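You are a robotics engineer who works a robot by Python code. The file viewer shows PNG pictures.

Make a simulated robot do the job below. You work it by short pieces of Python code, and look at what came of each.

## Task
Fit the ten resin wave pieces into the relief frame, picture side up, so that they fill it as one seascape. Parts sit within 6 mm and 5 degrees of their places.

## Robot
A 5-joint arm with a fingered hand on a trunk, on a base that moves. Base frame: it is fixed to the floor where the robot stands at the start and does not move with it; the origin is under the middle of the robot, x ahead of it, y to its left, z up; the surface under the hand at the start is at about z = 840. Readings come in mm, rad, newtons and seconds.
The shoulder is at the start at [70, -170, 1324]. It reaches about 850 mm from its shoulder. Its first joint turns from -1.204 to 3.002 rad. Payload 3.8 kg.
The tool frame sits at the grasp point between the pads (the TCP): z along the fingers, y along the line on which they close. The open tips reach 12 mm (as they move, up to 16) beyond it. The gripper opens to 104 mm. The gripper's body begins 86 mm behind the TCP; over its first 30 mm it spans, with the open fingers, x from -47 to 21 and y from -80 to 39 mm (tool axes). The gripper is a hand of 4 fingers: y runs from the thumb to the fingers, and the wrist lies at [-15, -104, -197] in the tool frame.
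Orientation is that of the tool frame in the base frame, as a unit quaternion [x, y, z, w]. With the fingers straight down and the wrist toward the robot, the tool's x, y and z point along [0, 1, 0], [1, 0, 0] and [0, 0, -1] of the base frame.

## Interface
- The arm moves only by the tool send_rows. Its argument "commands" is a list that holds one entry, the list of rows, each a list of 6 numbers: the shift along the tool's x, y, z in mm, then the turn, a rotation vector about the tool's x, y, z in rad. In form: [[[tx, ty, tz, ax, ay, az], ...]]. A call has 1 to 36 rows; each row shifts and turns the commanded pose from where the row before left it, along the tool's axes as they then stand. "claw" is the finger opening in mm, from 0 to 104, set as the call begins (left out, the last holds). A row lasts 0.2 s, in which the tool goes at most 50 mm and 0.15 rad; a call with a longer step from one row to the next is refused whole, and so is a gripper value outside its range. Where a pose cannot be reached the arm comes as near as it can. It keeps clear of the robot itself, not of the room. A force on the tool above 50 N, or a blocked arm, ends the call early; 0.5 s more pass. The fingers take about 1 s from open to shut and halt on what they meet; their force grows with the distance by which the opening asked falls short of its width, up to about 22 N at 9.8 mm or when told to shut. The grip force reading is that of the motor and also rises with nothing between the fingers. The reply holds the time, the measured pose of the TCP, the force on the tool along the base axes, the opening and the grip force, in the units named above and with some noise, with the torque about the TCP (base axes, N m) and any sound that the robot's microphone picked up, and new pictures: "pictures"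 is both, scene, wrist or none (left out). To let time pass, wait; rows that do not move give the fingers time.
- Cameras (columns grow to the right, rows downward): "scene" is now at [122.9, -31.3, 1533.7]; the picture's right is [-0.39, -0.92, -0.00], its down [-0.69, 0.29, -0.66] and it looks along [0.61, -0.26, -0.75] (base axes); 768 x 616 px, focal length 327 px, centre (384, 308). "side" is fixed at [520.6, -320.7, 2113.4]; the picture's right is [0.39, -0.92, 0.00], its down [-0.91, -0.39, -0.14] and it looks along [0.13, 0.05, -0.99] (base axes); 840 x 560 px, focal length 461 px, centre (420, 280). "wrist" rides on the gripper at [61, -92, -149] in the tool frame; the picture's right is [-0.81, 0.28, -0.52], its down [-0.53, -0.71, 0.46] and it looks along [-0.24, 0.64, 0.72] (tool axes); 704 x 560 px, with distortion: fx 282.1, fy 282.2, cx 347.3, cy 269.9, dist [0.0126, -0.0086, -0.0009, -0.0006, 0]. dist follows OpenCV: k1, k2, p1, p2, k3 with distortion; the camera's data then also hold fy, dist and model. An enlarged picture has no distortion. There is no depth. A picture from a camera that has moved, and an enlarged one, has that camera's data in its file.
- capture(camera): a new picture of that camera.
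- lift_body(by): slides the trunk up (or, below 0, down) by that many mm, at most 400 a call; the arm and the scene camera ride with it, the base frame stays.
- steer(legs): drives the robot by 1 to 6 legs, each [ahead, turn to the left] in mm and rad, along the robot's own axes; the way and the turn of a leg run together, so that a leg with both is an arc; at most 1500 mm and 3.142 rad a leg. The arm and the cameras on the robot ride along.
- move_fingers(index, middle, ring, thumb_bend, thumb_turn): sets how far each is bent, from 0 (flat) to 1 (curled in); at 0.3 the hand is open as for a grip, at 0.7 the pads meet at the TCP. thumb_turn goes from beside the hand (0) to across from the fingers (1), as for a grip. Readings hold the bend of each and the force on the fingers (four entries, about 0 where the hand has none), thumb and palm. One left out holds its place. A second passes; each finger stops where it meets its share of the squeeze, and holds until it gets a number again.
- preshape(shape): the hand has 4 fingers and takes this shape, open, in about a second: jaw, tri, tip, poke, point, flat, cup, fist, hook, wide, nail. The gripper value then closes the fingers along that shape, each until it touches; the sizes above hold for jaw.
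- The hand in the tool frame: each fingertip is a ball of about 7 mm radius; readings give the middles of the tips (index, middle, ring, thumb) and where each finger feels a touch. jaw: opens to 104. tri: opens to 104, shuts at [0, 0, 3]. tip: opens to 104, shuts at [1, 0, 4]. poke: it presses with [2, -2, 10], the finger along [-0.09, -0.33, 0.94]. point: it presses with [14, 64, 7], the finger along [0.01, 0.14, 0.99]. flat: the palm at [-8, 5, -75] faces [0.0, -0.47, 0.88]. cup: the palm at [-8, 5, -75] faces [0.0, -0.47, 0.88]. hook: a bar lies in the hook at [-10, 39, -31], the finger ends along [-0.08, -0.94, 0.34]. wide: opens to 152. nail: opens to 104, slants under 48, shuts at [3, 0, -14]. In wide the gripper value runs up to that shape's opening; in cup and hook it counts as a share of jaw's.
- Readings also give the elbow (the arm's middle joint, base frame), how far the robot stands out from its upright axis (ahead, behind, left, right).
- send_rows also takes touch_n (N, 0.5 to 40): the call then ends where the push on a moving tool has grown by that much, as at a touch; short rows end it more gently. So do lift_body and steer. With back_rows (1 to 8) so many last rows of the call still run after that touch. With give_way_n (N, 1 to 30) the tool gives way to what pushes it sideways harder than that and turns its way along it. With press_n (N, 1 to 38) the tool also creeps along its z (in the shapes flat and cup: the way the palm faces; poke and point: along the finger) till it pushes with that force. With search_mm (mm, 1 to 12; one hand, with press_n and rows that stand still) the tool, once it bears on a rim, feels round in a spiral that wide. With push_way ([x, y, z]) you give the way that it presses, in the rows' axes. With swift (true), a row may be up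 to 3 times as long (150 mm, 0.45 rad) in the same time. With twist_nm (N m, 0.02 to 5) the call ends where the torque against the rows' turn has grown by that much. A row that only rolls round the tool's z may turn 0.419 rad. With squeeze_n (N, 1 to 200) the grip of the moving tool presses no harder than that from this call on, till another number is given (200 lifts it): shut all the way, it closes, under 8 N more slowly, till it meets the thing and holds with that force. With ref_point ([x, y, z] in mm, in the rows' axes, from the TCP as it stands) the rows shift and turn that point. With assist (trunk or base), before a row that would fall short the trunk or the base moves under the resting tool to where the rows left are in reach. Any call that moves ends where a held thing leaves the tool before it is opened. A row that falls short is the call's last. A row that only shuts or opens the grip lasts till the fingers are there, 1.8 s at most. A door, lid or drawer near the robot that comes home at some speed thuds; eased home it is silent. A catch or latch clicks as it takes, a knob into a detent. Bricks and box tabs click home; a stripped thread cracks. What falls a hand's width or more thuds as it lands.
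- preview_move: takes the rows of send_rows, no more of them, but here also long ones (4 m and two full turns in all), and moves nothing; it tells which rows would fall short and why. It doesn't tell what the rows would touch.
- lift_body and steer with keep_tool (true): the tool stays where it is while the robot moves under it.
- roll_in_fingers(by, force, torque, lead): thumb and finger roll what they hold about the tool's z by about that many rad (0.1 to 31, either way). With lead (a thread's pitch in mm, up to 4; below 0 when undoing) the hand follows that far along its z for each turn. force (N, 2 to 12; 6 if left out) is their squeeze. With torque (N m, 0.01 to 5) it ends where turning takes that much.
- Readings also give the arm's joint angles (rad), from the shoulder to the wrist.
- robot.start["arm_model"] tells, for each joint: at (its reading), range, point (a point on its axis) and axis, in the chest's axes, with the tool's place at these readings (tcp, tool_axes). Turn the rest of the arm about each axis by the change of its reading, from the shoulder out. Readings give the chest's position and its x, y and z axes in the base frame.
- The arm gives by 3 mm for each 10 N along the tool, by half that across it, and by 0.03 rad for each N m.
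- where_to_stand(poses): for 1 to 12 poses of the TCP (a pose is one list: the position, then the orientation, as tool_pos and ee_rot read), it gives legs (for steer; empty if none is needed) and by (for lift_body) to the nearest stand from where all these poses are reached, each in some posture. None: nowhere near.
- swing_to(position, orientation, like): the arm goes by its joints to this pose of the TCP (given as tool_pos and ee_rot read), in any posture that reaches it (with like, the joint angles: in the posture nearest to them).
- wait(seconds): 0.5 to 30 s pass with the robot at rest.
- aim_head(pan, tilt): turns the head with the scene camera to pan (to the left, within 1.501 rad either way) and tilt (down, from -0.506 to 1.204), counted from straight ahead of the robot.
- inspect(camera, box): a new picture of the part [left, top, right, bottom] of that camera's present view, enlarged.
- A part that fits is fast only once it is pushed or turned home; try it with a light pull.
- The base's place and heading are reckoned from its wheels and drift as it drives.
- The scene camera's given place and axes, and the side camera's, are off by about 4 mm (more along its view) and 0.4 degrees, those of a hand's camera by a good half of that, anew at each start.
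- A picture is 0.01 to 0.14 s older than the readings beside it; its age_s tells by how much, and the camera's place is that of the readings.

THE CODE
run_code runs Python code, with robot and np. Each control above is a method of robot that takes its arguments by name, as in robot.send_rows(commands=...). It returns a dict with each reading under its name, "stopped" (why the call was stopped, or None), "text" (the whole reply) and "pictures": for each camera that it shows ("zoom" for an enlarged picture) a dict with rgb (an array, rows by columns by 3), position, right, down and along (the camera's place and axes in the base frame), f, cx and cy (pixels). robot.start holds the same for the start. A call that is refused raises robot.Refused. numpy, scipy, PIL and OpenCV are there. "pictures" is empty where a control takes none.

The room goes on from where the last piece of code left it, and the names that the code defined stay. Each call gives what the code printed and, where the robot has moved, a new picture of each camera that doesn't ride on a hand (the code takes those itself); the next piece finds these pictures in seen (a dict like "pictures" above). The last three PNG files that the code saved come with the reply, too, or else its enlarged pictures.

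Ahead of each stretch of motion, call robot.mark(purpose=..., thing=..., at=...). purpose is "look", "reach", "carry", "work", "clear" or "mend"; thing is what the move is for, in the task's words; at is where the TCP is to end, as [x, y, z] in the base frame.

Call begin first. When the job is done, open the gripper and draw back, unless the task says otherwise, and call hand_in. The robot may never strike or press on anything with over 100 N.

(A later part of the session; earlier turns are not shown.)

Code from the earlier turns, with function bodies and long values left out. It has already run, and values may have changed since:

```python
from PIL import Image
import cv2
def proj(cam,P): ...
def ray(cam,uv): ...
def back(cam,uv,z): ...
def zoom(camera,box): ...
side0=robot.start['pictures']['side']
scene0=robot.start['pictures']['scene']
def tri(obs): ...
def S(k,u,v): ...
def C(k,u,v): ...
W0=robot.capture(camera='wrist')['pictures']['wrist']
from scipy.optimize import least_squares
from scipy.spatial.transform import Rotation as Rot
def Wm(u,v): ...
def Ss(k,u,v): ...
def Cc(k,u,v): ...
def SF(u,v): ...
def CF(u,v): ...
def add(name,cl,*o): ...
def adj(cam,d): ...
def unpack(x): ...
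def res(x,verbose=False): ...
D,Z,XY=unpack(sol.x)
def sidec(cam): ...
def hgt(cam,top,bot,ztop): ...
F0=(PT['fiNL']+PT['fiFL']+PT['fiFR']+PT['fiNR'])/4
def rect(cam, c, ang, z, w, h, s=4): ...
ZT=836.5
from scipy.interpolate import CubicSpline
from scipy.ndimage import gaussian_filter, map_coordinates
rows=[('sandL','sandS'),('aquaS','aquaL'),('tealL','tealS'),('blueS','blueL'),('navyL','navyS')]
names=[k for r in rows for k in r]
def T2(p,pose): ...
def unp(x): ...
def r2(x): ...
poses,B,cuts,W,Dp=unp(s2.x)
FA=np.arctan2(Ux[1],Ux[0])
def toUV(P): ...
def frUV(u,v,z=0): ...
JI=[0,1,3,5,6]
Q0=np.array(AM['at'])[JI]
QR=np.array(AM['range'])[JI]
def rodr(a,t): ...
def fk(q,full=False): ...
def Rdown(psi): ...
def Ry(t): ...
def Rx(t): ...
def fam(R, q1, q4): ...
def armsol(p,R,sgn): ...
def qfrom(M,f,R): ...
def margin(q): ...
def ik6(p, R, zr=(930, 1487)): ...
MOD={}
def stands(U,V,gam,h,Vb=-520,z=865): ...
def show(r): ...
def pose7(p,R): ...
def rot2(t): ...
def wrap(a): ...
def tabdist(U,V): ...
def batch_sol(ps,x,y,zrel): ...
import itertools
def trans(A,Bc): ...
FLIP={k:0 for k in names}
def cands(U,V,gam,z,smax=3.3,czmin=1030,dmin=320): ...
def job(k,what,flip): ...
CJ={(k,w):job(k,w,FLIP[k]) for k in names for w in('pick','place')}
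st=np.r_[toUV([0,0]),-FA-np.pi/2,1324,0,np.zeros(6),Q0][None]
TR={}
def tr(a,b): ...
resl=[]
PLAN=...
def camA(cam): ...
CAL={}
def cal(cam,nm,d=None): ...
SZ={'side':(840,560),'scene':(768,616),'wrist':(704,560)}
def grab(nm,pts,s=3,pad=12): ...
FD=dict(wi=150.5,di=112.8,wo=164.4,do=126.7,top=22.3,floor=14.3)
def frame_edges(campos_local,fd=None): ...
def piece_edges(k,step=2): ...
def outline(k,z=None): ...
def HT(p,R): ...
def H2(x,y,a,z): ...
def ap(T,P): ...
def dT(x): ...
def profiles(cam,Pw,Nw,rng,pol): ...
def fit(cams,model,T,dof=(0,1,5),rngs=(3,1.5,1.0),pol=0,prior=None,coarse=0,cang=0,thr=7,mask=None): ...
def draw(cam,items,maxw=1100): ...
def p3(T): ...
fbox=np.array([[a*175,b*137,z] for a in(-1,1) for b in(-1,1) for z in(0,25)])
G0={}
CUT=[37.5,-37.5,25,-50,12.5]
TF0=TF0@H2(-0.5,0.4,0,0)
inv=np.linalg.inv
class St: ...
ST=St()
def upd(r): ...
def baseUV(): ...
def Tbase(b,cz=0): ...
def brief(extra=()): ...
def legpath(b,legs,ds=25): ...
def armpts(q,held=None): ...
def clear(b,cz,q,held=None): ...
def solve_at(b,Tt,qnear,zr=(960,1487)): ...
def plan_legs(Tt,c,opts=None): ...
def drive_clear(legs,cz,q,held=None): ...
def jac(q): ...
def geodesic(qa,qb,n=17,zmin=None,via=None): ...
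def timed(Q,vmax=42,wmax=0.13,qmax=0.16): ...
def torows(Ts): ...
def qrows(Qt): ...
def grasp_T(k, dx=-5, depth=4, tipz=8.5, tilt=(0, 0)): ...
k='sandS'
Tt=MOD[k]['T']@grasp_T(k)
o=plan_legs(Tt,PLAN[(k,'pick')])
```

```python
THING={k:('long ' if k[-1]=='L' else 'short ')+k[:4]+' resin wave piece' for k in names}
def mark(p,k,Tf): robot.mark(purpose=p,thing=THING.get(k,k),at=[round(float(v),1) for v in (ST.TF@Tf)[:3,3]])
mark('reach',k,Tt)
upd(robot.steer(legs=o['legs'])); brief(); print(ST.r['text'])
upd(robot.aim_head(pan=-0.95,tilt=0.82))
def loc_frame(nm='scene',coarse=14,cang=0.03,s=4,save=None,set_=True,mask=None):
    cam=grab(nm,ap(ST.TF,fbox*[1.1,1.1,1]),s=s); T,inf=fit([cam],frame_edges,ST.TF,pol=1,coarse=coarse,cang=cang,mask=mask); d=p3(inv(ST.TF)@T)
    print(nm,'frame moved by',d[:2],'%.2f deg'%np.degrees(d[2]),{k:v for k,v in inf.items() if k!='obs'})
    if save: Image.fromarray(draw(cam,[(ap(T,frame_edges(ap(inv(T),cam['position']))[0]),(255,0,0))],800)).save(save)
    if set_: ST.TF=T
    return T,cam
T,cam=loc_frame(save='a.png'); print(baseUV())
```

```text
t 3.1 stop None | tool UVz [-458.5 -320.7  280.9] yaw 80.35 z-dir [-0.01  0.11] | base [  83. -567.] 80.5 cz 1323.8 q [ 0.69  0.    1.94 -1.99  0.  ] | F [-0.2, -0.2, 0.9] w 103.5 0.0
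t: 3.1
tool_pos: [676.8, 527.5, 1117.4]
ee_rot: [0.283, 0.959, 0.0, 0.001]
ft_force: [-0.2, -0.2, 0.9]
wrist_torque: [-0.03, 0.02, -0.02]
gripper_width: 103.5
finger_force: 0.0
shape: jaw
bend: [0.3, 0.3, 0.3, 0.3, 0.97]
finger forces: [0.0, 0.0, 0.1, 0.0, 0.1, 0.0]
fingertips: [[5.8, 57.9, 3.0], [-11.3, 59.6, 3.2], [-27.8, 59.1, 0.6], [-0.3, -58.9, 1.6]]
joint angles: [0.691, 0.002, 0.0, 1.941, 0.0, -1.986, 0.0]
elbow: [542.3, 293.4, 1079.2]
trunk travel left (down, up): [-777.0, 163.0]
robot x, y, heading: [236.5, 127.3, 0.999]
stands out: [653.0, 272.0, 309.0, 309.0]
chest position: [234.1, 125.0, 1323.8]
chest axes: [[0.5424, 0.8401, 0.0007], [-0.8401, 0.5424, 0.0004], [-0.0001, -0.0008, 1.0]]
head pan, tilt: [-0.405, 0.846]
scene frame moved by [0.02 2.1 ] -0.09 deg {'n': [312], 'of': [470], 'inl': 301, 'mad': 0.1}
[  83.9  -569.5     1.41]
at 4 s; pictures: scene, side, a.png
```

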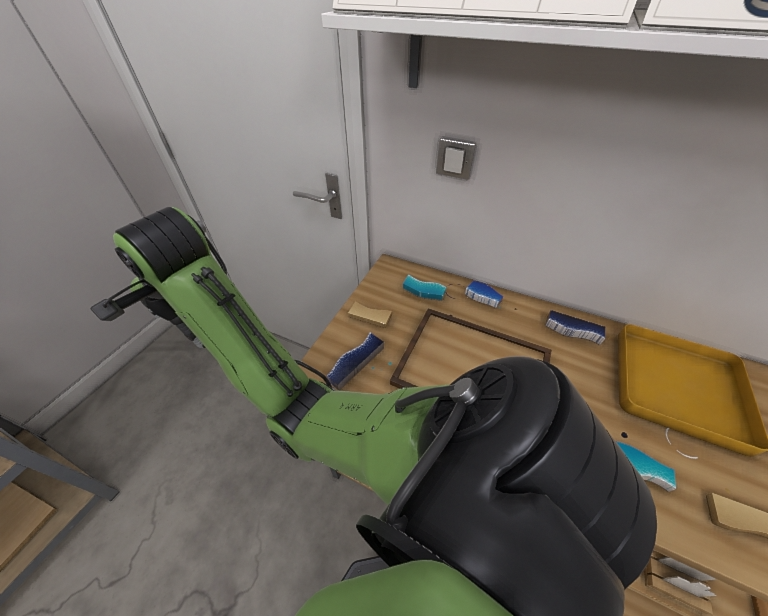

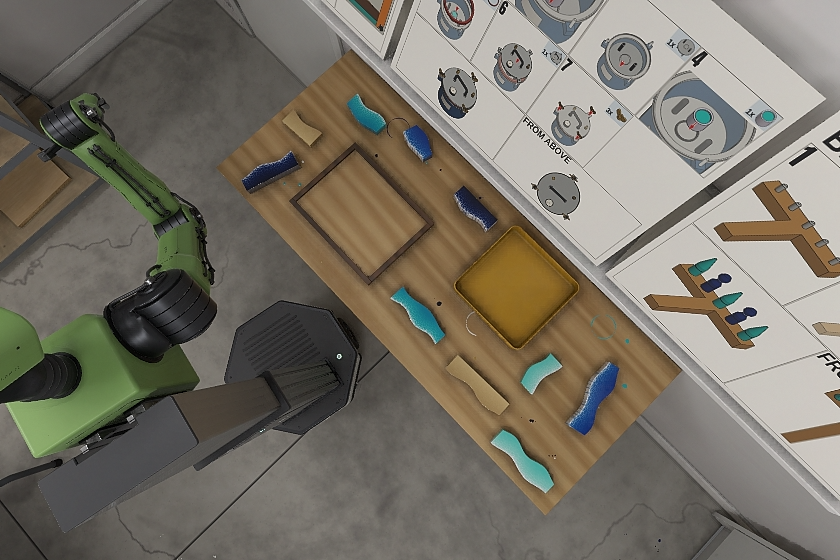

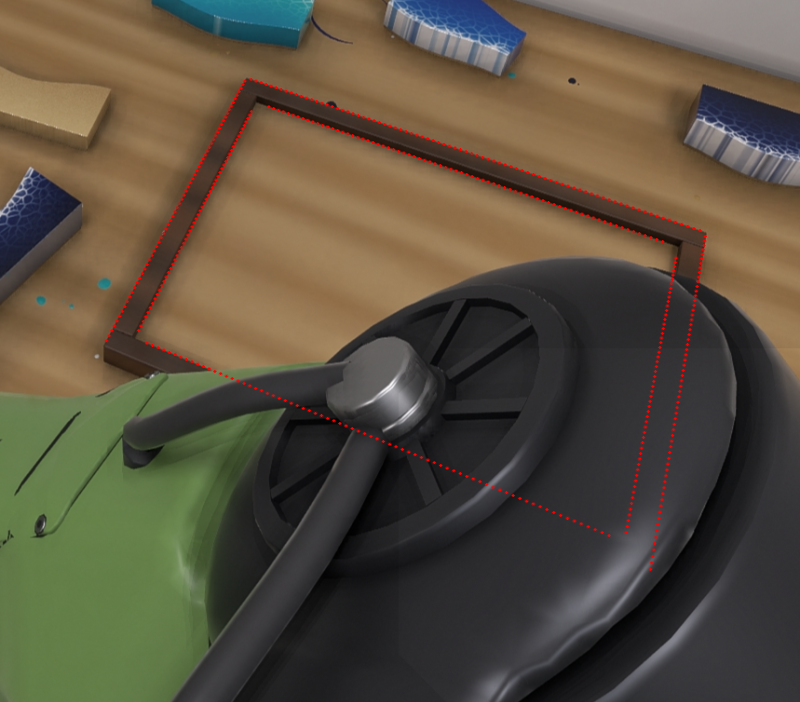

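```python
def Tchest(): return inv(ST.TF)@ST.chest       # chest in frame coordinates
def Ttool(): return inv(ST.TF)@ST.tool
def ik5(Tt,q0,dz=0,w=(1,1,1,1e3,1e3,1e3)):
    """Tt in frame coordinates; trunk dz higher than now; weights on frame x,y,z and turns about them"""
    C=Tchest().copy(); C[2,3]+=dz
    def er(q): T=C@HT(*fk(q)); return np.r_[T[:3,3]-Tt[:3,3],Rot.from_matrix(T[:3,:3]@Tt[:3,:3].T).as_rotvec()]
    so=least_squares(lambda q:er(q)*w,np.clip(q0,QR[:,0]+.011,QR[:,1]-.011),bounds=(QR[:,0]+.01,QR[:,1]-.01)); return so.x,er(so.x)
def ikz(Tt,q0):
    """exact posture and trunk shift"""
    C=Tchest()
    def er(x): T=C@HT(*fk(x[:5])); return np.r_[T[:3,3]+[0,0,x[5]]-Tt[:3,3],Rot.from_matrix(T[:3,:3]@Tt[:3,:3].T).as_rotvec()*300]
    z0=Tt[2,3]-(C@HT(*fk(q0)))[2,3]
    so=least_squares(er,np.r_[q0,z0],x_scale=[1,1,1,1,1,300]); assert so.cost<0.01,so.cost; return so.x[:5],so.x[5]
def up(T,z): T=T.copy(); T[2,3]+=z; return T
def path_report(Qt,held=None,dz=0):
    b=baseUV(); cl=np.array([clear(b,ST.chest[2,3]+dz,q,held) for q in Qt]); tl=[np.degrees(np.arccos(min(1,-fk(q)[1][2,2]))) for q in Qt]
    print('rows',len(Qt)-1,'wall',cl[:,0].min().round(),'shelf',cl[:,2].min().round(),'tilt %.1f'%max(tl),'margin %.2f'%min(margin(q) for q in Qt),'low',cl[:,1].round().astype(int).tolist()); return cl
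def prev(rws): return robot.preview_move(commands=[rws])['text'].split('\n')[0]
cams=grab('scene',ap(ST.TF@MOD[k]['T'],outline(k)),s=6,pad=8)
T,inf=fit([cams],piece_edges(k),ST.TF@MOD[k]['T'],coarse=5,cang=0.02); print(p3(inv(ST.TF@MOD[k]['T'])@T),inf['inl'],inf['of'])
qg,dz=ikz(Tt,o['q']); print(qg,dz)
qh,e=ik5(up(Tt,45),qg,w=(.05,.05,1,1e3,1e3,1e3)); print(qh,e)
Qt=timed(geodesic(ST.q,qh)); path_report(Qt); rws=qrows(Qt); print(prev(rws))
```

```text
[-0.22 -0.26 -0.  ] 200 [200]
[ 0.29  0.63  1.22 -1.32  1.2 ] 7.856374958629384
[ 0.37  0.63  1.32 -1.47  1.16] [-23.34  -9.02  -0.02   0.    -0.    -0.  ]
rows 13 wall 221.0 shelf 185.0 tilt 0.3 margin 0.02 low [171, 166, 159, 151, 147, 144, 144, 143, 124, 106, 87, 69, 57, 51]
every row is in reach
at 4 s; pictures: scene, side, 076_zoom.png
```

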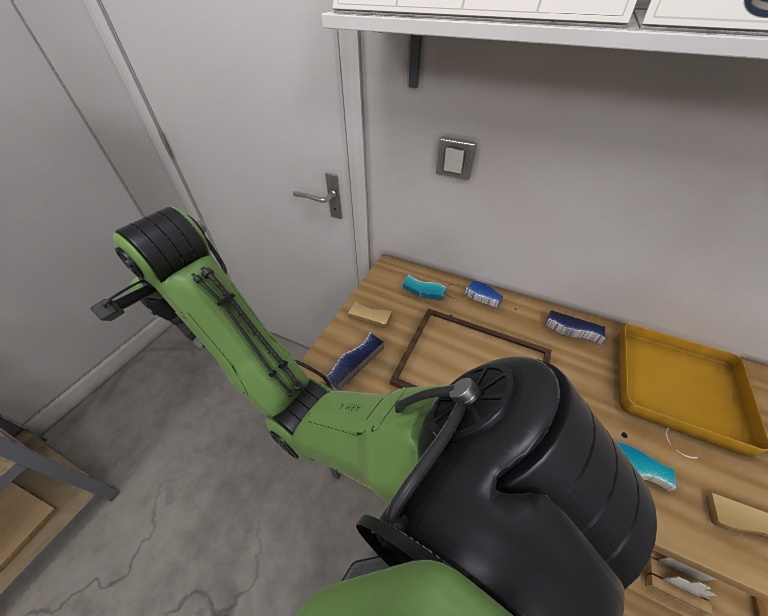

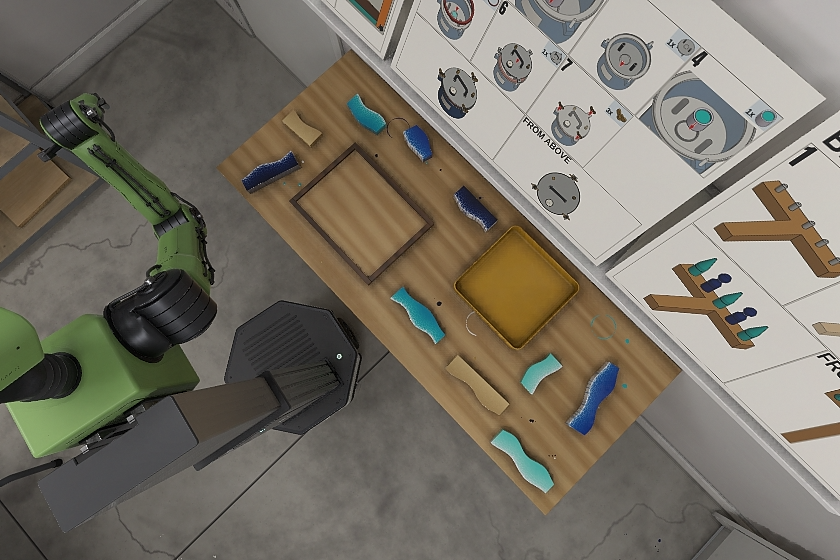

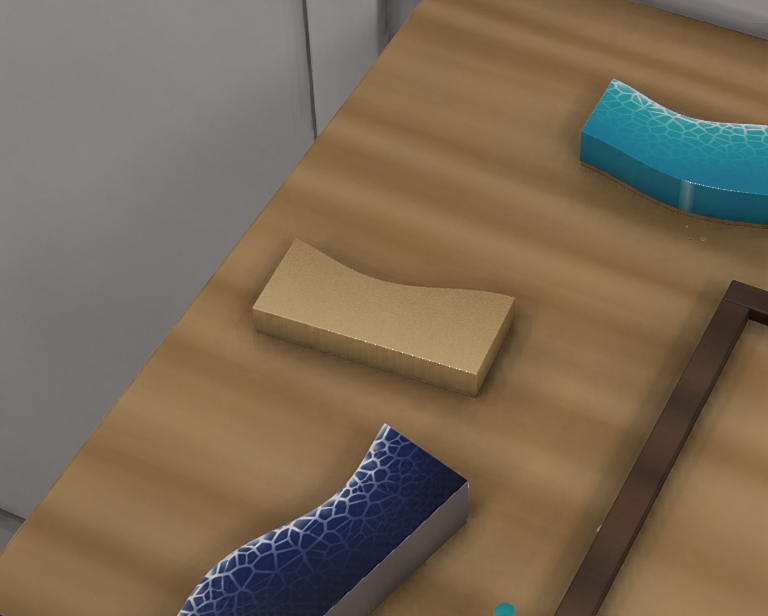

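```python
upd(robot.send_rows(commands=[rws],claw=62)); brief(['fingertips','bend']); print('wanted q',qh,'FK check',(ST.chest@HT(*fk(ST.q)))[:3,3]-ST.tool[:3,3])
def loc_piece(k,nms=('wrist',),coarse=5,cang=0.024,save='a.png',dof=(0,1,5),T0=None,prior=None,set_=True,**kw):
    T0=ST.TF@MOD[k]['T'] if T0 is None else T0
    cams=[grab(nm,ap(T0,outline(k)),s=3 if nm=='wrist' else 6,pad=25 if nm=='wrist' else 8) for nm in nms]
    T,inf=fit(cams,piece_edges(k),T0,coarse=coarse,cang=cang,dof=dof,prior=prior,**kw); d=inv(T0)@T
    print(k,nms,'moved by',d[:3,3],np.degrees(Rot.from_matrix(d[:3,:3]).as_rotvec()),{a:v for a,v in inf.items() if a!='obs'})
    if save: Image.fromarray(draw(cams[0],[(ap(T,piece_edges(k)[0]),(255,0,0))],700)).save(save)
    if set_: MOD[k]['T']=inv(ST.TF)@T
    return T,cams
T,cams=loc_piece(k,set_=False)
T,cams=loc_piece(k,dof=(0,1,2,5),set_=False,save=None)
Tw,cw=loc_frame('wrist',coarse=4,cang=0.012,s=2.5,set_=False,save='b.png')
```

```text
t 7.6 stop None | tool UVz [-333.6   33.7   64.9] yaw 4.20 z-dir [ 0.1  -0.06] | base [  84. -569.] 80.6 cz 1324.8 q [ 0.37  0.63  1.31 -1.47  1.16] | F [0.2, -0.3, 0.1] w 62.0 0.1
    fingertips [[5.8, 38.7, 4.4], [-11.3, 38.2, 4.2], [-26.9, 39.2, 0.4], [0.4, -38.3, 2.6]]
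    bend [0.46, 0.46, 0.46, 0.47, 0.99]
   + joints allow a turn about the tool's z of [0.0, 0.0]
wanted q [ 0.37  0.63  1.32 -1.47  1.16] FK check [-0.84  0.8   2.27]
sandS ('wrist',) moved by [ 1.78 -0.13  0.  ] [0.   0.   0.19] {'n': [131], 'of': [200], 'inl': 124, 'mad': 0.07}
sandS ('wrist',) moved by [-1.72 -2.07  4.76] [0.   0.   0.32] {'n': [119], 'of': [200], 'inl': 105, 'mad': 0.08}
wrist frame moved by [ 2.51 -2.92] 0.20 deg {'n': [42], 'of': [489], 'inl': 40, 'mad': 0.07}
at 8 s; pictures: scene, side, a.png, b.png
```

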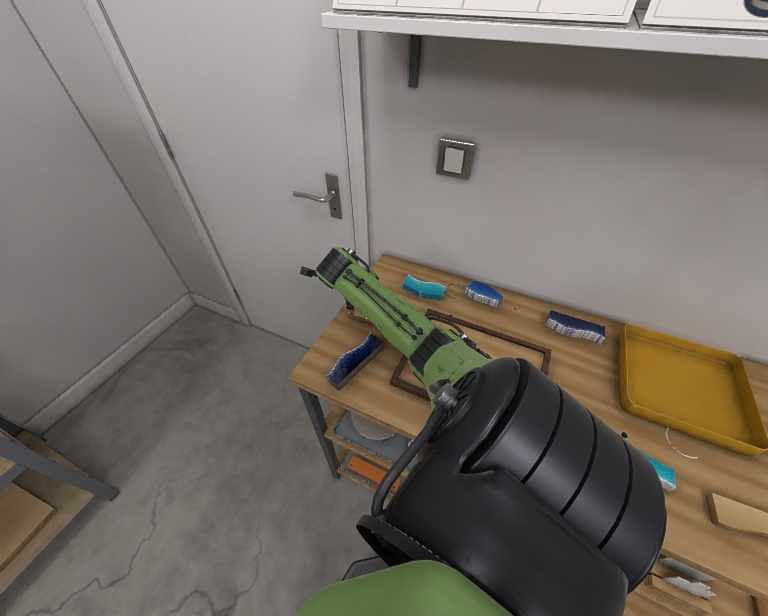

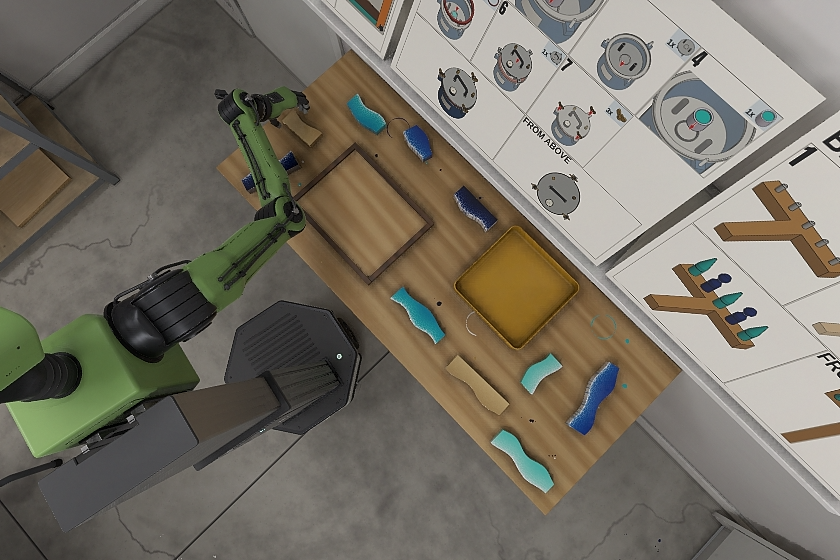

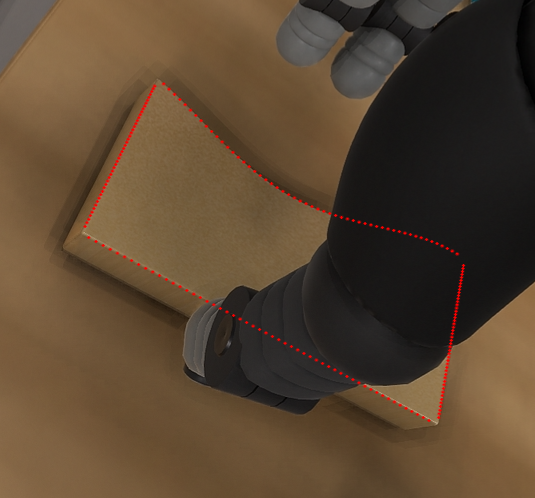

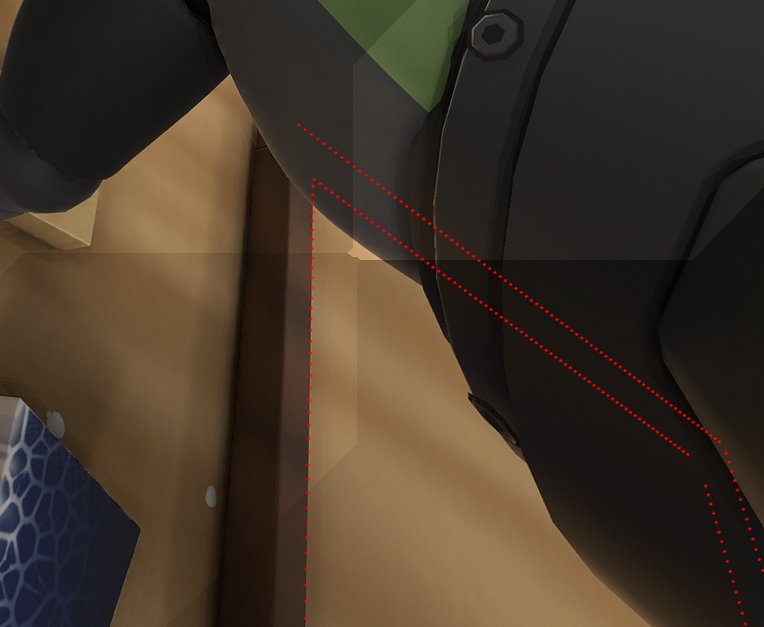

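```python
T,cams=loc_piece(k,set_=False,save=None)
T2_,inf=fit(cams,piece_edges(k),T,dof=(0,1,2,5),rngs=(0.8,0.6,0.6)); print((inv(T)@T2_)[:3,3],inf['inl'],inf['mad'])
tips=np.array(ST.r['fingertips']); tw=ap(ST.tool,tips)
def ballring(cam,c,r=7):
    d=c-cam['position']; d/=np.linalg.norm(d); a=np.cross(d,[0,0,1]); a/=np.linalg.norm(a); b=np.cross(d,a); t=np.linspace(0,2*np.pi,40)[:,None]; return c+r*(a*np.cos(t)+b*np.sin(t))
ims=[]
for idx in ([0,1],[3]):
    cam=grab('wrist',tw[idx],s=6,pad=35); im=draw(cam,[(ballring(cam,c),(255,0,0)) for c in tw[idx]]); ims.append(cv2.resize((255*(im/255.)**.7).astype(np.uint8),(int(im.shape[1]*500/im.shape[0]),500)))
Image.fromarray(np.hstack(ims)).save('a.png')
cam=grab('side',np.vstack([tw,ap(ST.tool,[[0,0,-100]])]),s=6,pad=15); Tside=TF0@inv(ST.TF)
Image.fromarray(draw(cam,[(ballring(cam,c),(255,0,0)) for c in ap(Tside,tw)])).save('b.png')
```

```text
sandS ('wrist',) moved by [ 1.78 -0.13  0.  ] [0.   0.   0.19] {'n': [130], 'of': [200], 'inl': 124, 'mad': 0.07}
[-0.1  -0.16  0.33] 128 0.05
at 8 s; pictures: a.png, b.png
```

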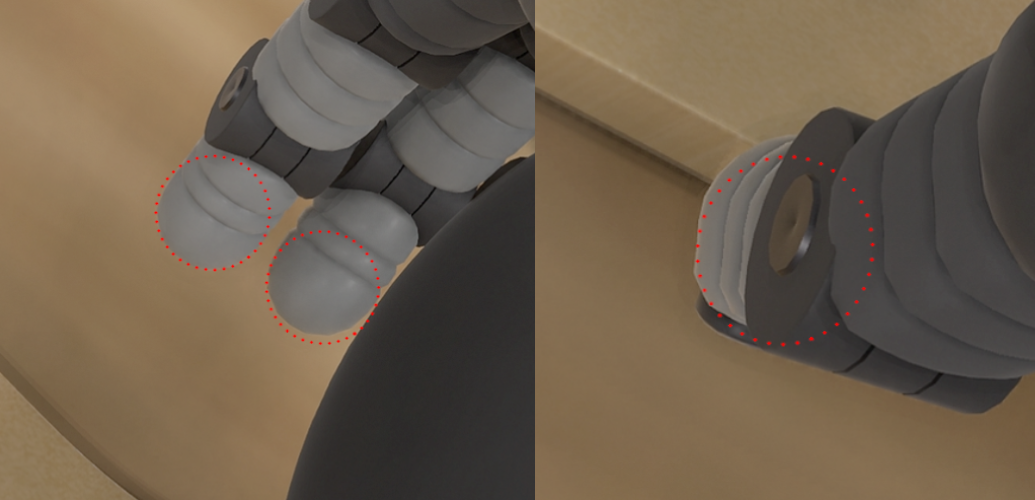

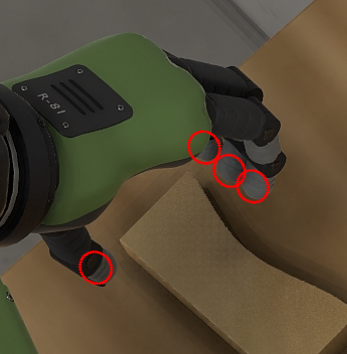

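```python
MOD[k]['T']=inv(ST.TF)@T
def tips_for(w): return np.array([[5.9,w/2+7,4.4],[-11.3,w/2+7,4.2],[-26.9,w/2+7,0.3],[0.4,-w/2-7,2.7]])
def grasp_T(k,dx=-5,depth=4,tilt=(0.03,0.04)):
    m=MOD[k]; fl=FLIP[k]; sg=-1 if fl else 1; x=dx*sg; f=lambda c,x:np.interp(x,m['xs'],m[c])
    th,fi=('lo','hi') if not fl else ('hi','lo'); a=f(th,x); b=np.mean([f(fi,x-sg*o) for o in(6,6,-11,-27)])
    R=Rdown(np.pi/2+np.pi*fl)@Rot.from_rotvec([tilt[0],tilt[1],0]).as_matrix(); tp=tips_for(abs(b-a))@R.T
    return HT([x,(a+b)/2,m['h']-depth-tp[3,2]],R)
for tl_ in ((0,0),(0.03,0),(0.02,0.03),(0.03,0.04),(0.05,0.02)):
    G=grasp_T(k,tilt=tl_); q,dz=ikz(MOD[k]['T']@G,ST.q); print(tl_,'dz %.1f'%dz,'tip depths',MOD[k]['h']-ap(G,tips_for(40))[:,2])
print('FK offset',(ST.chest@HT(*fk(ST.q)))[:3,3]-ST.tool[:3,3], np.degrees(Rot.from_matrix((ST.chest@HT(*fk(ST.q)))[:3,:3]@ST.tool[:3,:3].T).as_rotvec()))
print(robot.preview_move(commands=[[[0,0,0,0,0,0]]])['text'], tw.round(1))
```

```text
(0, 0) dz 6.2 tip depths [5.7 5.5 1.6 4. ]
(0.03, 0) dz 32.2 tip depths [7.32 7.12 3.22 4.  ]
(0.02, 0.03) dz 38.4 tip depths [6.61 6.93 3.5  4.  ]
(0.03, 0.04) dz 51.5 tip depths [7.1  7.59 4.31 4.  ]
(0.05, 0.02) dz 58.9 tip depths [8.29 8.43 4.85 4.  ]
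FK offset [-0.84  0.8   2.27] [0.01 0.04 0.09]
every row is in reach
fingertips at the last pose, as now bent (base frame): [[993.0, 265.0, 899.0], [987.0, 249.0, 899.0], [983.0, 234.0, 903.0], [919.0, 284.0, 900.0]] [[994.1 264.6 896.9]
 [988.  248.6 897.2]
 [983.8 233.5 901. ]
 [919.5 284.7 898.8]]
at 8 s; pictures: scene, side
```

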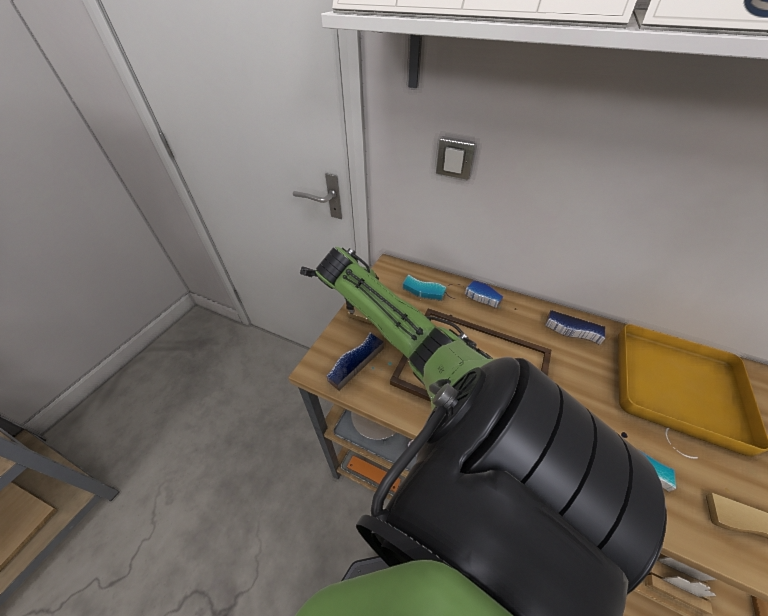

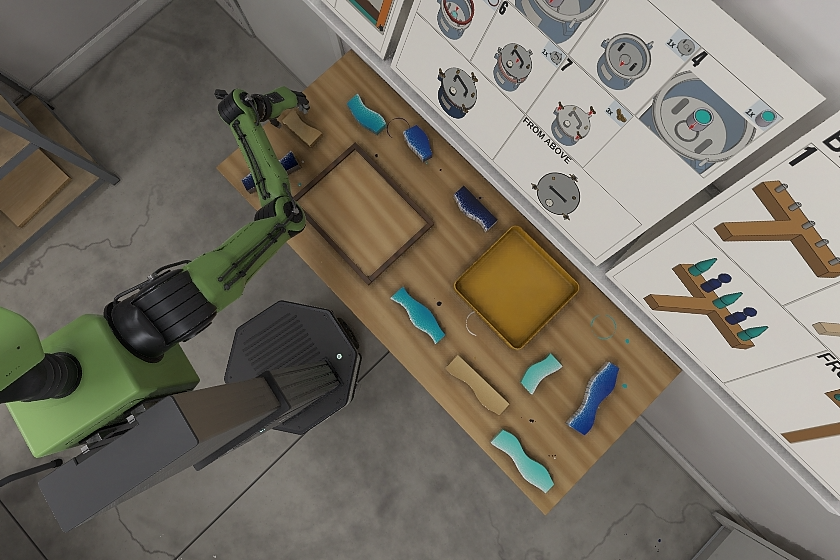

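```python
from scipy.spatial.transform import Slerp
def line(Ta,Tb,vmax=20,wmax=0.08,n=None):
    d=inv(Ta)@Tb; rv=Rot.from_matrix(d[:3,:3]).as_rotvec()
    n=n or max(1,int(np.ceil(max(np.linalg.norm(d[:3,3])/vmax,np.linalg.norm(rv)/wmax)+0.8)))
    i=np.arange(n); v=np.minimum(1,np.minimum(i+1,n-i)/2.0); u=np.r_[0,np.cumsum(v)]/v.sum()
    return [Ta@dT(np.r_[d[:3,3]*s,rv*s]) for s in u]
def err(Tt):
    T=Ttool(); print('   error to aim (U,V,z)',T[:3,3]-Tt[:3,3],'deg',np.degrees(Rot.from_matrix(T[:3,:3]@Tt[:3,:3].T).as_rotvec()))
G=grasp_T(k,tilt=(0.02,0.005)); Tt=MOD[k]['T']@G; print(ikz(Tt,ST.q))
rws=torows(line(Ttool(),Tt)); print(len(rws),prev(rws))
upd(robot.send_rows(commands=[rws],touch_n=8)); brief(); err(Tt)
```

```text
(array([ 0.3 ,  0.61,  1.14, -1.24,  1.2 ]), np.float64(26.18436911635088))
4 would fall short: row 3 (row 3: the arm can't take that pose from this posture; short by 10.0 mm and 0.017 rad; no clear posture reaches the last pose from here; it does with the base 200.0 mm ahead and 0.0 to the left and the trunk moved by 150.0; with assist the robot looks for a place from which the rows are in reach)
t 9.3 stop None | tool UVz [-319.2   37.6   31.4] yaw 4.20 z-dir [ 0.1  -0.06] | base [  84. -569.] 80.6 cz 1324.8 q [ 0.32  0.63  1.26 -1.38  1.19] | F [0.2, 0.3, -0.3] w 62.0 0.1
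   + out of reach, approached as far as the arm can row 3 (row 3: the arm can't take that pose from this posture; short by 10.0 mm and 0.017 rad)
   + joints allow a turn about the tool's z of [0.0, 0.0]
   error to aim (U,V,z) [-10.93  -3.73  15.74] deg [ 1.11 -0.3  -0.28]
at 9 s; pictures: scene, side
```

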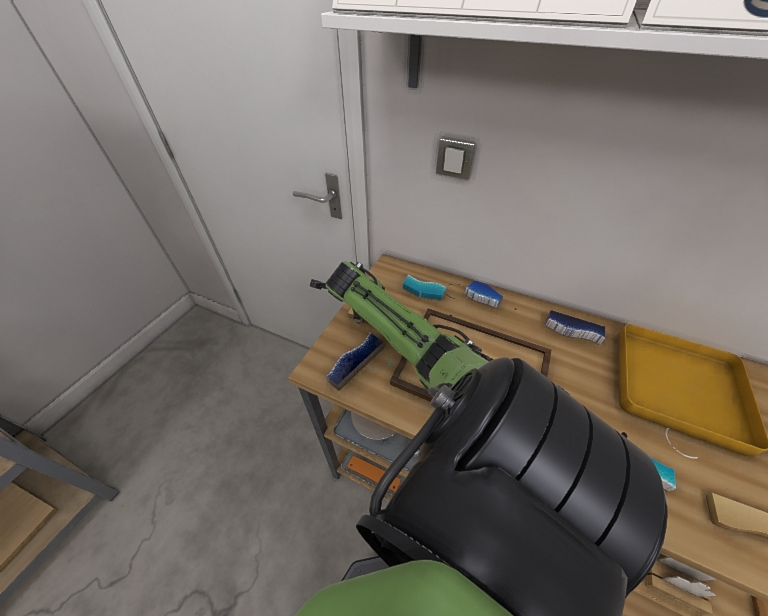

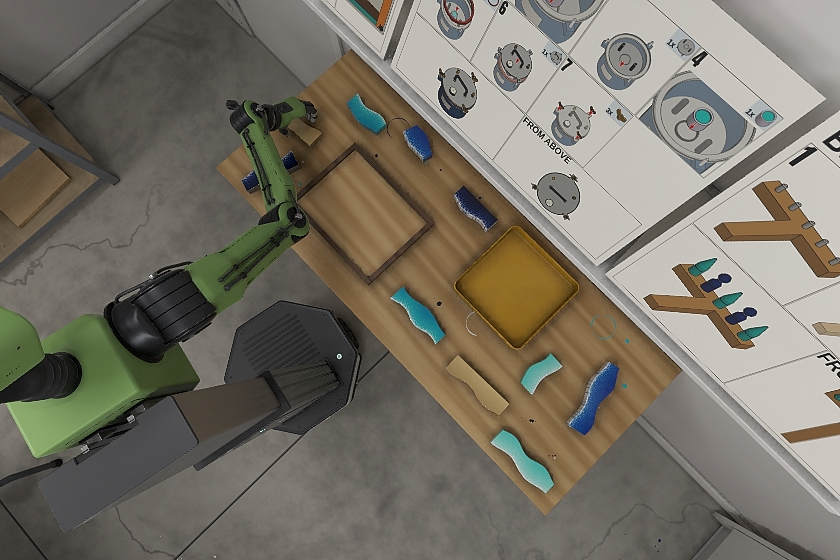

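```python
FK_='fingertips at the last pose, as now bent (base frame)'
def get_cmd():
    f=lambda t:np.array(robot.preview_move(commands=[[list(t)+[0,0,0]]])[FK_])
    a,b,c,d=f([0,0,1500]),f([0,0,-1500]),f([0,1500,0]),f([0,-1500,0]); z=(a-b).mean(0); y=(c-d).mean(0); z/=np.linalg.norm(z); y-=z*(y@z); y/=np.linalg.norm(y)
    R=np.stack([np.cross(y,z),y,z],1); p=((a+b+c+d)/4-np.array(ST.r['fingertips'])@R.T).mean(0); return HT(p,R)
def sync():
    """commanded pose, the posture it stands for, and how the real tool lies off it"""
    ST.cmd=get_cmd(); Tc=inv(ST.TF)@ST.cmd; ST.qc,e=ik5(Tc,ST.q,w=(1,1,1,30,30,30)); Tn=Tchest()@HT(*fk(ST.qc)); Ta=Ttool()
    ST.Ep=Ta[:3,3]-Tn[:3,3]; ST.ER=Ta[:3,:3]@Tn[:3,:3].T; return e
def nom(Tt): return HT(Tt[:3,3]-ST.Ep,ST.ER.T@Tt[:3,:3])
def act(q,dz=0): T=Tchest()@HT(*fk(q)); return HT(T[:3,3]+ST.Ep+[0,0,dz],ST.ER@T[:3,:3])
def go(Qt,claw=None,extra=0,**kw):
    Ts=[ST.cmd]+[ST.chest@HT(*fk(q)) for q in Qt[1:]]; rws=torows(Ts)+[[0]*6]*extra
    p=prev(rws)
    if not p.startswith('every row'): raise RuntimeError(p)
    if claw is not None: kw['claw']=float(claw)
    upd(robot.send_rows(commands=[rws],**kw)); brief()
def qline(qa,qb,vmax=20,n=None):
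    d=np.linalg.norm(fk(qa)[0]-fk(qb)[0]); n=n or max(1,int(np.ceil(max(d/vmax,np.abs(qa-qb).max()/.08)+0.8)))
    i=np.arange(n); v=np.minimum(1,np.minimum(i+1,n-i)/2.0); u=np.r_[0,np.cumsum(v)]/v.sum(); return qa+u[:,None]*(qb-qa)
print(sync(),ST.Ep,np.degrees(Rot.from_matrix(ST.ER).as_rotvec()),ST.qc-ST.q)
for dx in (-5,-10,-14):
    G=grasp_T(k,dx=dx,tilt=(0.02,0.0)); Tt=MOD[k]['T']@G; q,e=ik5(nom(Tt),ST.qc,w=(1,1,1,60,60,60)); A=inv(MOD[k]['T'])@act(q)
    print(dx,e[:3],np.degrees(e[3:]),'tip depths',MOD[k]['h']-ap(A,tips_for(40))[:,2])
```

```text
[ 0.  0.  0. -0.  0.  0.] [-0.74  0.29 -1.25] [ 0.01  0.04 -0.01] [ 0.  0. -0.  0. -0.]
-5 [-0.13 -0.05 -0.07] [ 1.11 -0.57 -0.4 ] tip depths [6.42 6.02 1.95 4.58]
-10 [-0.08 -0.03 -0.05] [ 0.73 -0.38 -0.27] tip depths [6.54 6.21 2.19 4.37]
-14 [-0.05 -0.02 -0.03] [ 0.42 -0.22 -0.16] tip depths [6.64 6.36 2.39 4.21]
at 9 s; pictures: scene, side
```

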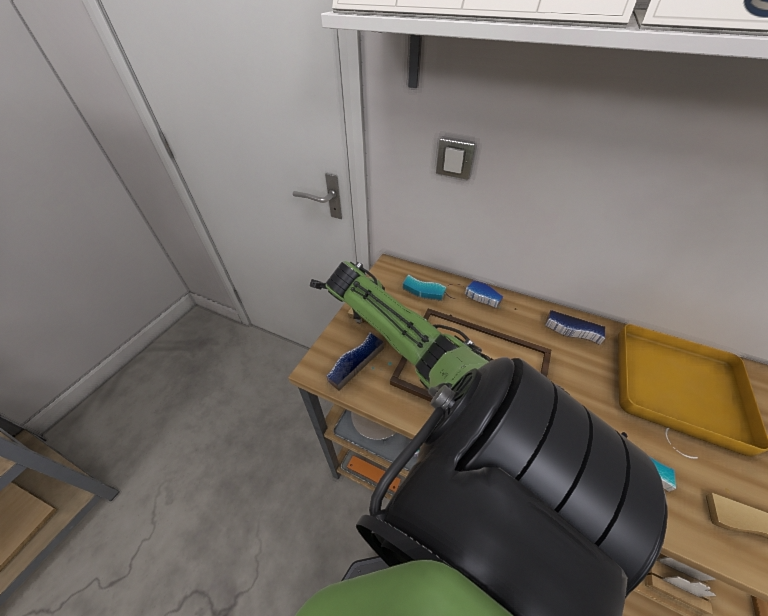

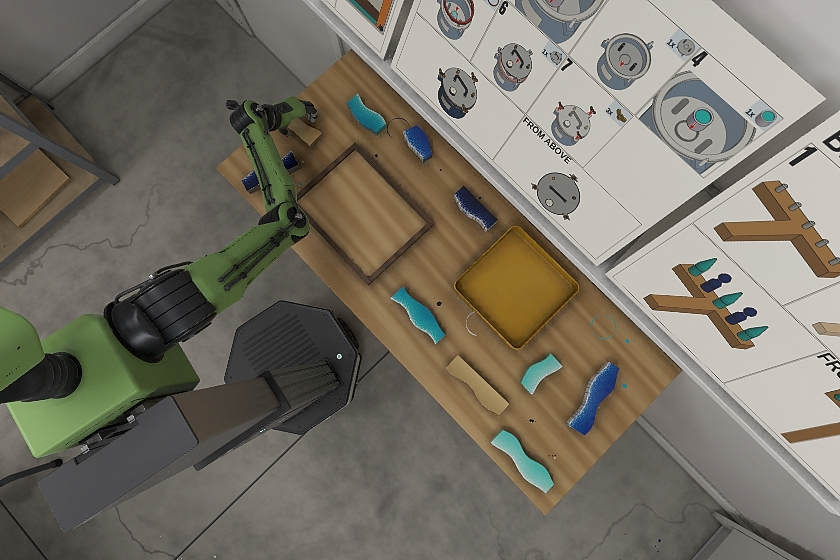

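```python
G=grasp_T(k,dx=-10,tilt=(0.02,0.0)); Tt=MOD[k]['T']@G; q,e=ik5(nom(Tt),ST.qc,w=(1,1,1,60,60,60))
go(qline(ST.qc,q),touch_n=8); err(Tt)
def shut(n=12):
    upd(robot.send_rows(commands=[[[0]*6]],claw=0,squeeze_n=n)); brief(['fingertips','finger forces'])
shut()
T,cams=loc_piece(k,set_=False,coarse=3,cang=0.05)
print('tips in piece',ap(inv(T)@ST.tool,ST.r['fingertips']).round(1))
```

```text
t 10.4 stop None | tool UVz [-313.4   40.    16.8] yaw 4.27 z-dir [ 0.37 -0.49] | base [  84. -569.] 80.6 cz 1324.8 q [ 0.31  0.62  1.22 -1.33  1.19] | F [-0.4, -0.2, 0.4] w 62.0 0.1
   + joints allow a turn about the tool's z of [0.0, 0.0]
   error to aim (U,V,z) [-0.23 -0.75  1.14] deg [ 0.65 -0.28 -0.21]
t 11.9 stop None | tool UVz [-313.    39.7   16.8] yaw 4.27 z-dir [ 0.37 -0.49] | base [  84. -569.] 80.6 cz 1324.8 q [ 0.31  0.62  1.22 -1.33  1.19] | F [0.3, -0.2, -0.2] w 33.5 6.9
    fingertips [[6.2, 22.0, 3.5], [-10.9, 19.7, 5.4], [-27.4, 26.8, -0.4], [0.3, -32.2, 3.0]]
    finger forces [0.1, 1.3, 0.0, 0.1, 1.1, 0.1]
   + mean force [-0.01, -0.1, 0.01]
   + touch [None, [-10.6, 13.3, 5.0], None, [-0.6, -25.0, 3.5]]
   + joints allow a turn about the tool's z of [0.0, 0.0]
sandS ('wrist',) moved by [-1.12 -3.29  0.  ] [ 0.    0.   -2.32] {'n': [112], 'of': [200], 'inl': 105, 'mad': 0.1}
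tips in piece [[-15.7  21.4  13.1]
 [  1.5  19.8  11.3]
 [ 17.6  27.5  17.1]
 [ -7.8 -32.5  14.1]]
at 12 s; pictures: scene, side, a.png
```

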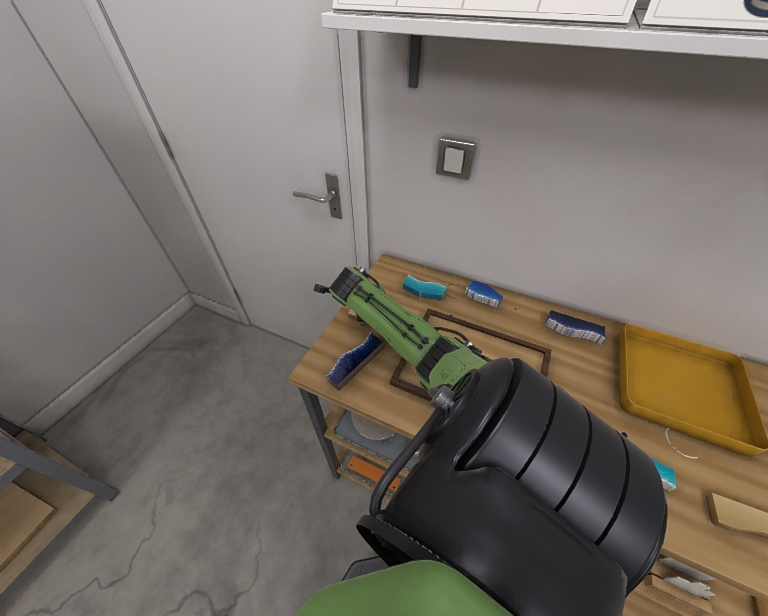

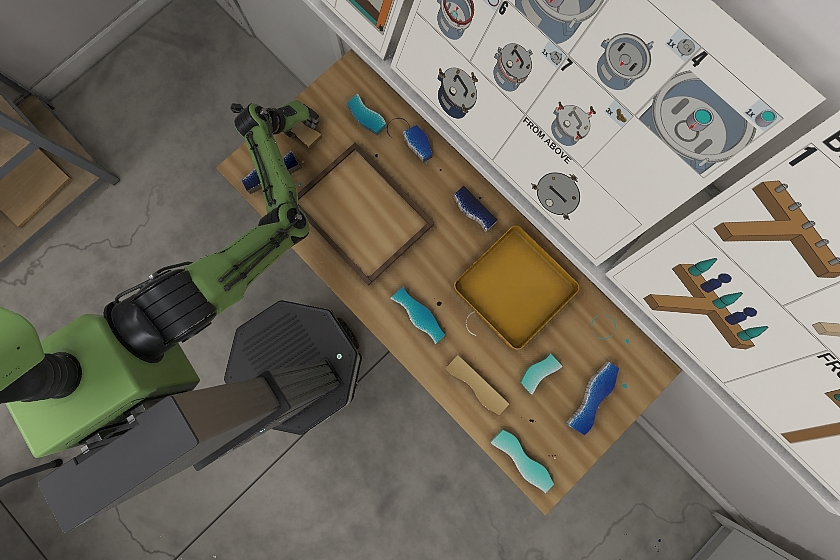

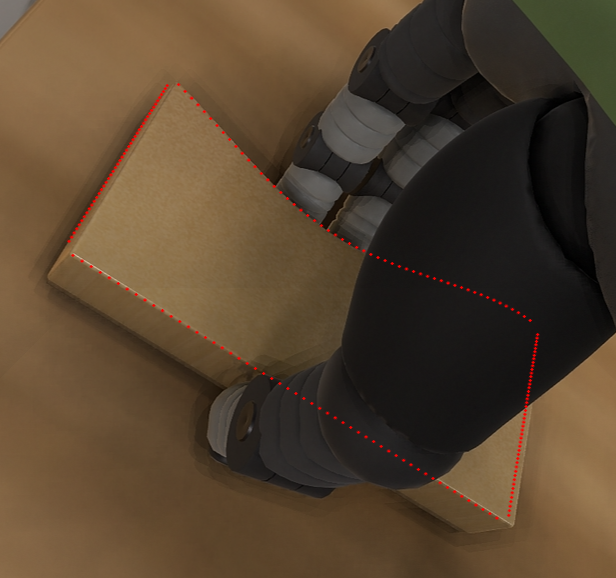

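```python
upd(robot.wait(seconds=0.5)); brief(['fingertips','finger forces','bend'])
```

```text
t 12.4 stop None | tool UVz [-312.9   39.8   16.3] yaw 4.27 z-dir [ 0.37 -0.49] | base [  84. -569.] 80.6 cz 1324.8 q [ 0.31  0.62  1.22 -1.33  1.19] | F [-0.1, 0.1, -0.5] w 33.6 11.9
    fingertips [[6.1, 20.9, 3.6], [-10.8, 20.4, 4.3], [-27.1, 24.5, 0.5], [-0.8, -29.2, 2.5]]
    finger forces [7.3, 3.7, 0.7, 0.0, 11.4, 0.1]
    bend [0.6, 0.6, 0.57, 0.55, 1.0]
   + mean force [0.04, 0.04, 0.09]
   + touch [[7.0, 14.5, 4.9], [-11.0, 14.6, 4.1], [-29.8, 18.7, 0.2], [-0.3, -22.8, 3.6]]
at 12 s; pictures: scene, side
```

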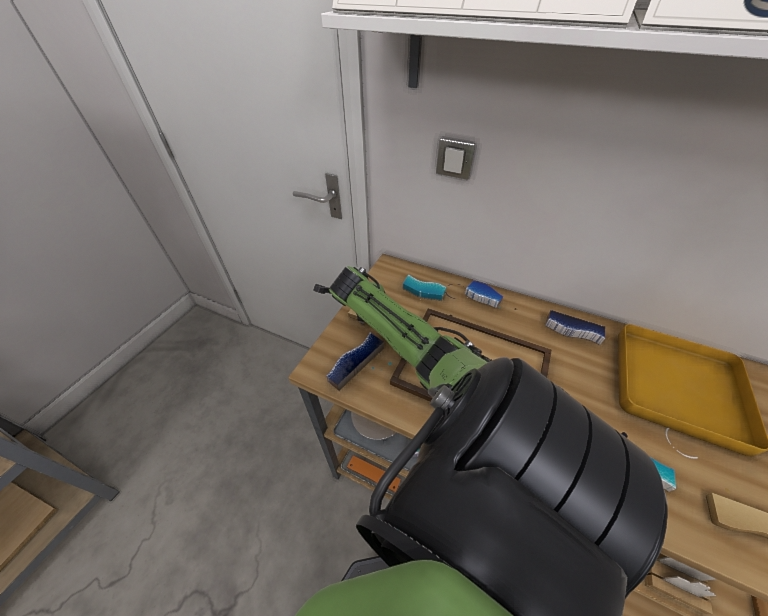

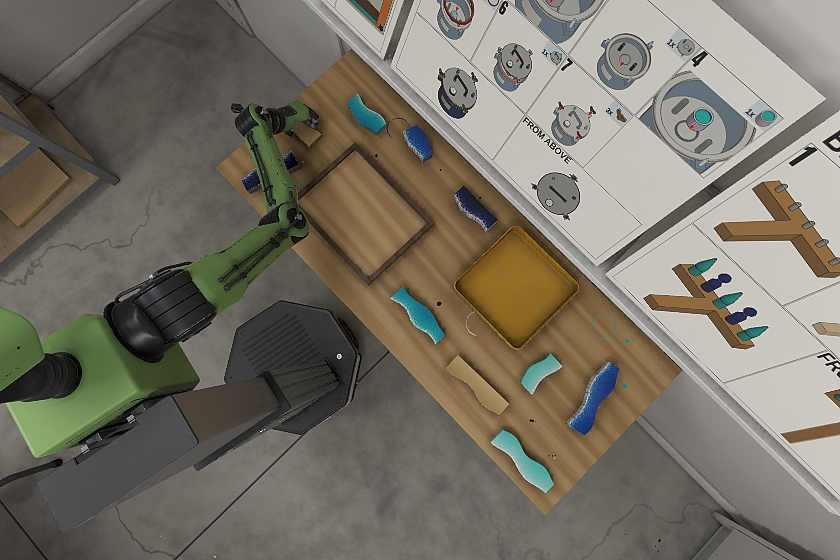

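```python
def piece_model(k,bottom=True):
    P,N=piece_edges(k)
    def f(c):
        vis=((c-P)*N).sum(1)/np.linalg.norm(c-P,axis=1)>0.05
        if not bottom: return P,N
        Pb=P[vis].copy(); Pb[:,2]=0.3 if k[:4]=='sand' else 2.2; return np.vstack([P,Pb]),np.vstack([N,N[vis]])
    return f
def seg_d(a,b,p,q):
    # least distance between segments a-b (N) and p-q
    t=np.linspace(0,1,14)[:,None]; S_=p+t*(q-p); d=b-a; L=(d*d).sum(-1)
    u=np.clip(((S_[None]-a[None,None] if a.ndim==1 else S_[None]-a[:,None])*d[:,None]).sum(-1)/L[:,None],0,1)
    return np.linalg.norm(a+u[...,None]*d[:,None]-S_[None],axis=-1).min(1)
def handmask(cam,Pw):
    if cam['name']!='wrist': return np.ones(len(Pw),bool)
    uv=(proj(cam,Pw)).astype(int); h,w=cam['ok'].shape
    if 'hand' not in cam:
        im=cv2.GaussianBlur(cam['rgb'],(0,0),2).astype(int); mx,mn=im.max(-1),im.min(-1)
        mk=(((mx-mn)<9)&(mx<75))|((im[...,1]>im[...,0]+12)&(im[...,1]>im[...,2]+22)&(im[...,0]>im[...,2]))
        mk=cv2.morphologyEx(mk.astype(np.uint8),cv2.MORPH_OPEN,np.ones((21,21),np.uint8)); cam['hand']=cv2.dilate(mk,np.ones((11,11),np.uint8))
    return cam['hand'][np.clip(uv[:,1],0,h-1),np.clip(uv[:,0],0,w-1)]==0
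def loc_piece(k,nms=('wrist',),coarse=4,cang=0.03,save='a.png',T0=None,free=False,set_=True,cams=None,quiet=False):
    T0=ST.TF@MOD[k]['T'] if T0 is None else T0
    cams=cams or [grab(nm,ap(T0,np.vstack([outline(k),outline(k,0)])),s=3 if nm=='wrist' else 6,pad=20 if nm=='wrist' else 8) for nm in nms]
    T,inf=fit(cams,piece_model(k),T0,coarse=coarse,cang=cang,rngs=(1.0,),mask=handmask)
    if free: T,inf=fit(cams,piece_model(k),T,dof=range(6),prior=(5,5,.5,.03,.03,.1),rngs=(1.2,0.8),mask=handmask)
    T,inf=fit(cams,piece_edges(k),T,rngs=(0.8,0.6),mask=handmask,**(dict(dof=range(6),prior=(5,5,.5,.02,.02,.1)) if free else {})); d=inv(T0)@T
    if not quiet: print(k,[c['name'] for c in cams],'moved by',d[:3,3],np.degrees(Rot.from_matrix(d[:3,:3]).as_rotvec()),'inl',inf['inl'],'of',inf['of'],'mad',inf['mad'])
    if save: Image.fromarray(draw(cams[0],[(ap(T,piece_model(k)(ap(inv(T),cams[0]['position']))[0][::2]),(255,0,0))],600)).save(save)
    if set_: MOD[k]['T']=inv(ST.TF)@T
    return T,cams
def camtool(cam):
    A=np.stack([cam['raw'][n] for n in('right','down','along')],1); return HT(cam['raw']['position'],A)@inv(ST.CT)
ST.CT=inv(HT(robot.start['tool_pos'],Rot.from_quat(robot.start['ee_rot']).as_matrix()))@HT(W0['position'],camA(W0))
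cs_=[robot.capture(camera='wrist') for i in range(4)]; print(cs_[0].keys(),[c['pictures']['wrist']['position'] for c in cs_], ST.CT[:3,3],(inv(ST.tool)@HT(cs_[0]['pictures']['wrist']['position'],camA(cs_[0]['pictures']['wrist'])))[:3,3])
T,cams=loc_piece(k,coarse=4,cang=0.06); ST.G=inv(ST.tool)@T
print('touch in piece',ap(inv(ST.G),ST.r['touch']).round(1))
GAP=0.55
def target(k,du=0,dv=0,dz=0):
    m=MOD[k]; return H2(m['cen'][0]+du,m['cen'][1]-FD['di']+Dp/2+GAP*(m['row']+1)+dv,0,FD['floor']+dz)
Tp=target(k,dz=2)@inv(ST.G); o=plan_legs(Tp,PLAN[(k,'place')])
```

```text
dict_keys(['stopped', 'text', 'taken', 'pictures']) [array([ 888. ,  339.5, 1001.2]), array([ 888. ,  339.5, 1001.2]), array([ 888. ,  339.5, 1001.2]), array([ 888. ,  339.5, 1001.2])] [  61.87  -92.69 -149.4 ] [  62.13  -91.87 -147.94]
sandS ['wrist'] moved by [ 0.44 -1.95  0.  ] [ 0.    0.   -1.67] inl 126 of [126] mad 0.08
touch in piece [[-17.5  12.7  11.2]
 [  0.5  13.3  12.1]
 [ 19.1  17.9  16.1]
 [ -9.3 -24.3  12.9]]
arc cost 4.3 [[-564.7, 0.3882]] [ 645. -553.] 102.8 cz 1336 [ 0.32  0.68  1.16 -1.53  1.53] dmin 351
arc+turn cost 5.7 [[-554.8, 0.3391], [0.0, 0.0239]] [ 636. -567.] 101.4 cz 1336 [ 0.32  0.68  1.15 -1.52  1.51] dmin 362
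turn+arc cost 5.8 [[0.0, -0.0239], [-555.6, 0.3869]] [ 636. -567.] 101.4 cz 1336 [ 0.32  0.68  1.15 -1.52  1.51] dmin 362
arc+arc cost 13.1 [[-1333.6, 0.6474], [813.6, -0.362]] [ 605. -602.] 96.9 cz 1336 [ 0.32  0.67  1.17 -1.48  1.45] dmin 325
at 12 s; pictures: a.png
```

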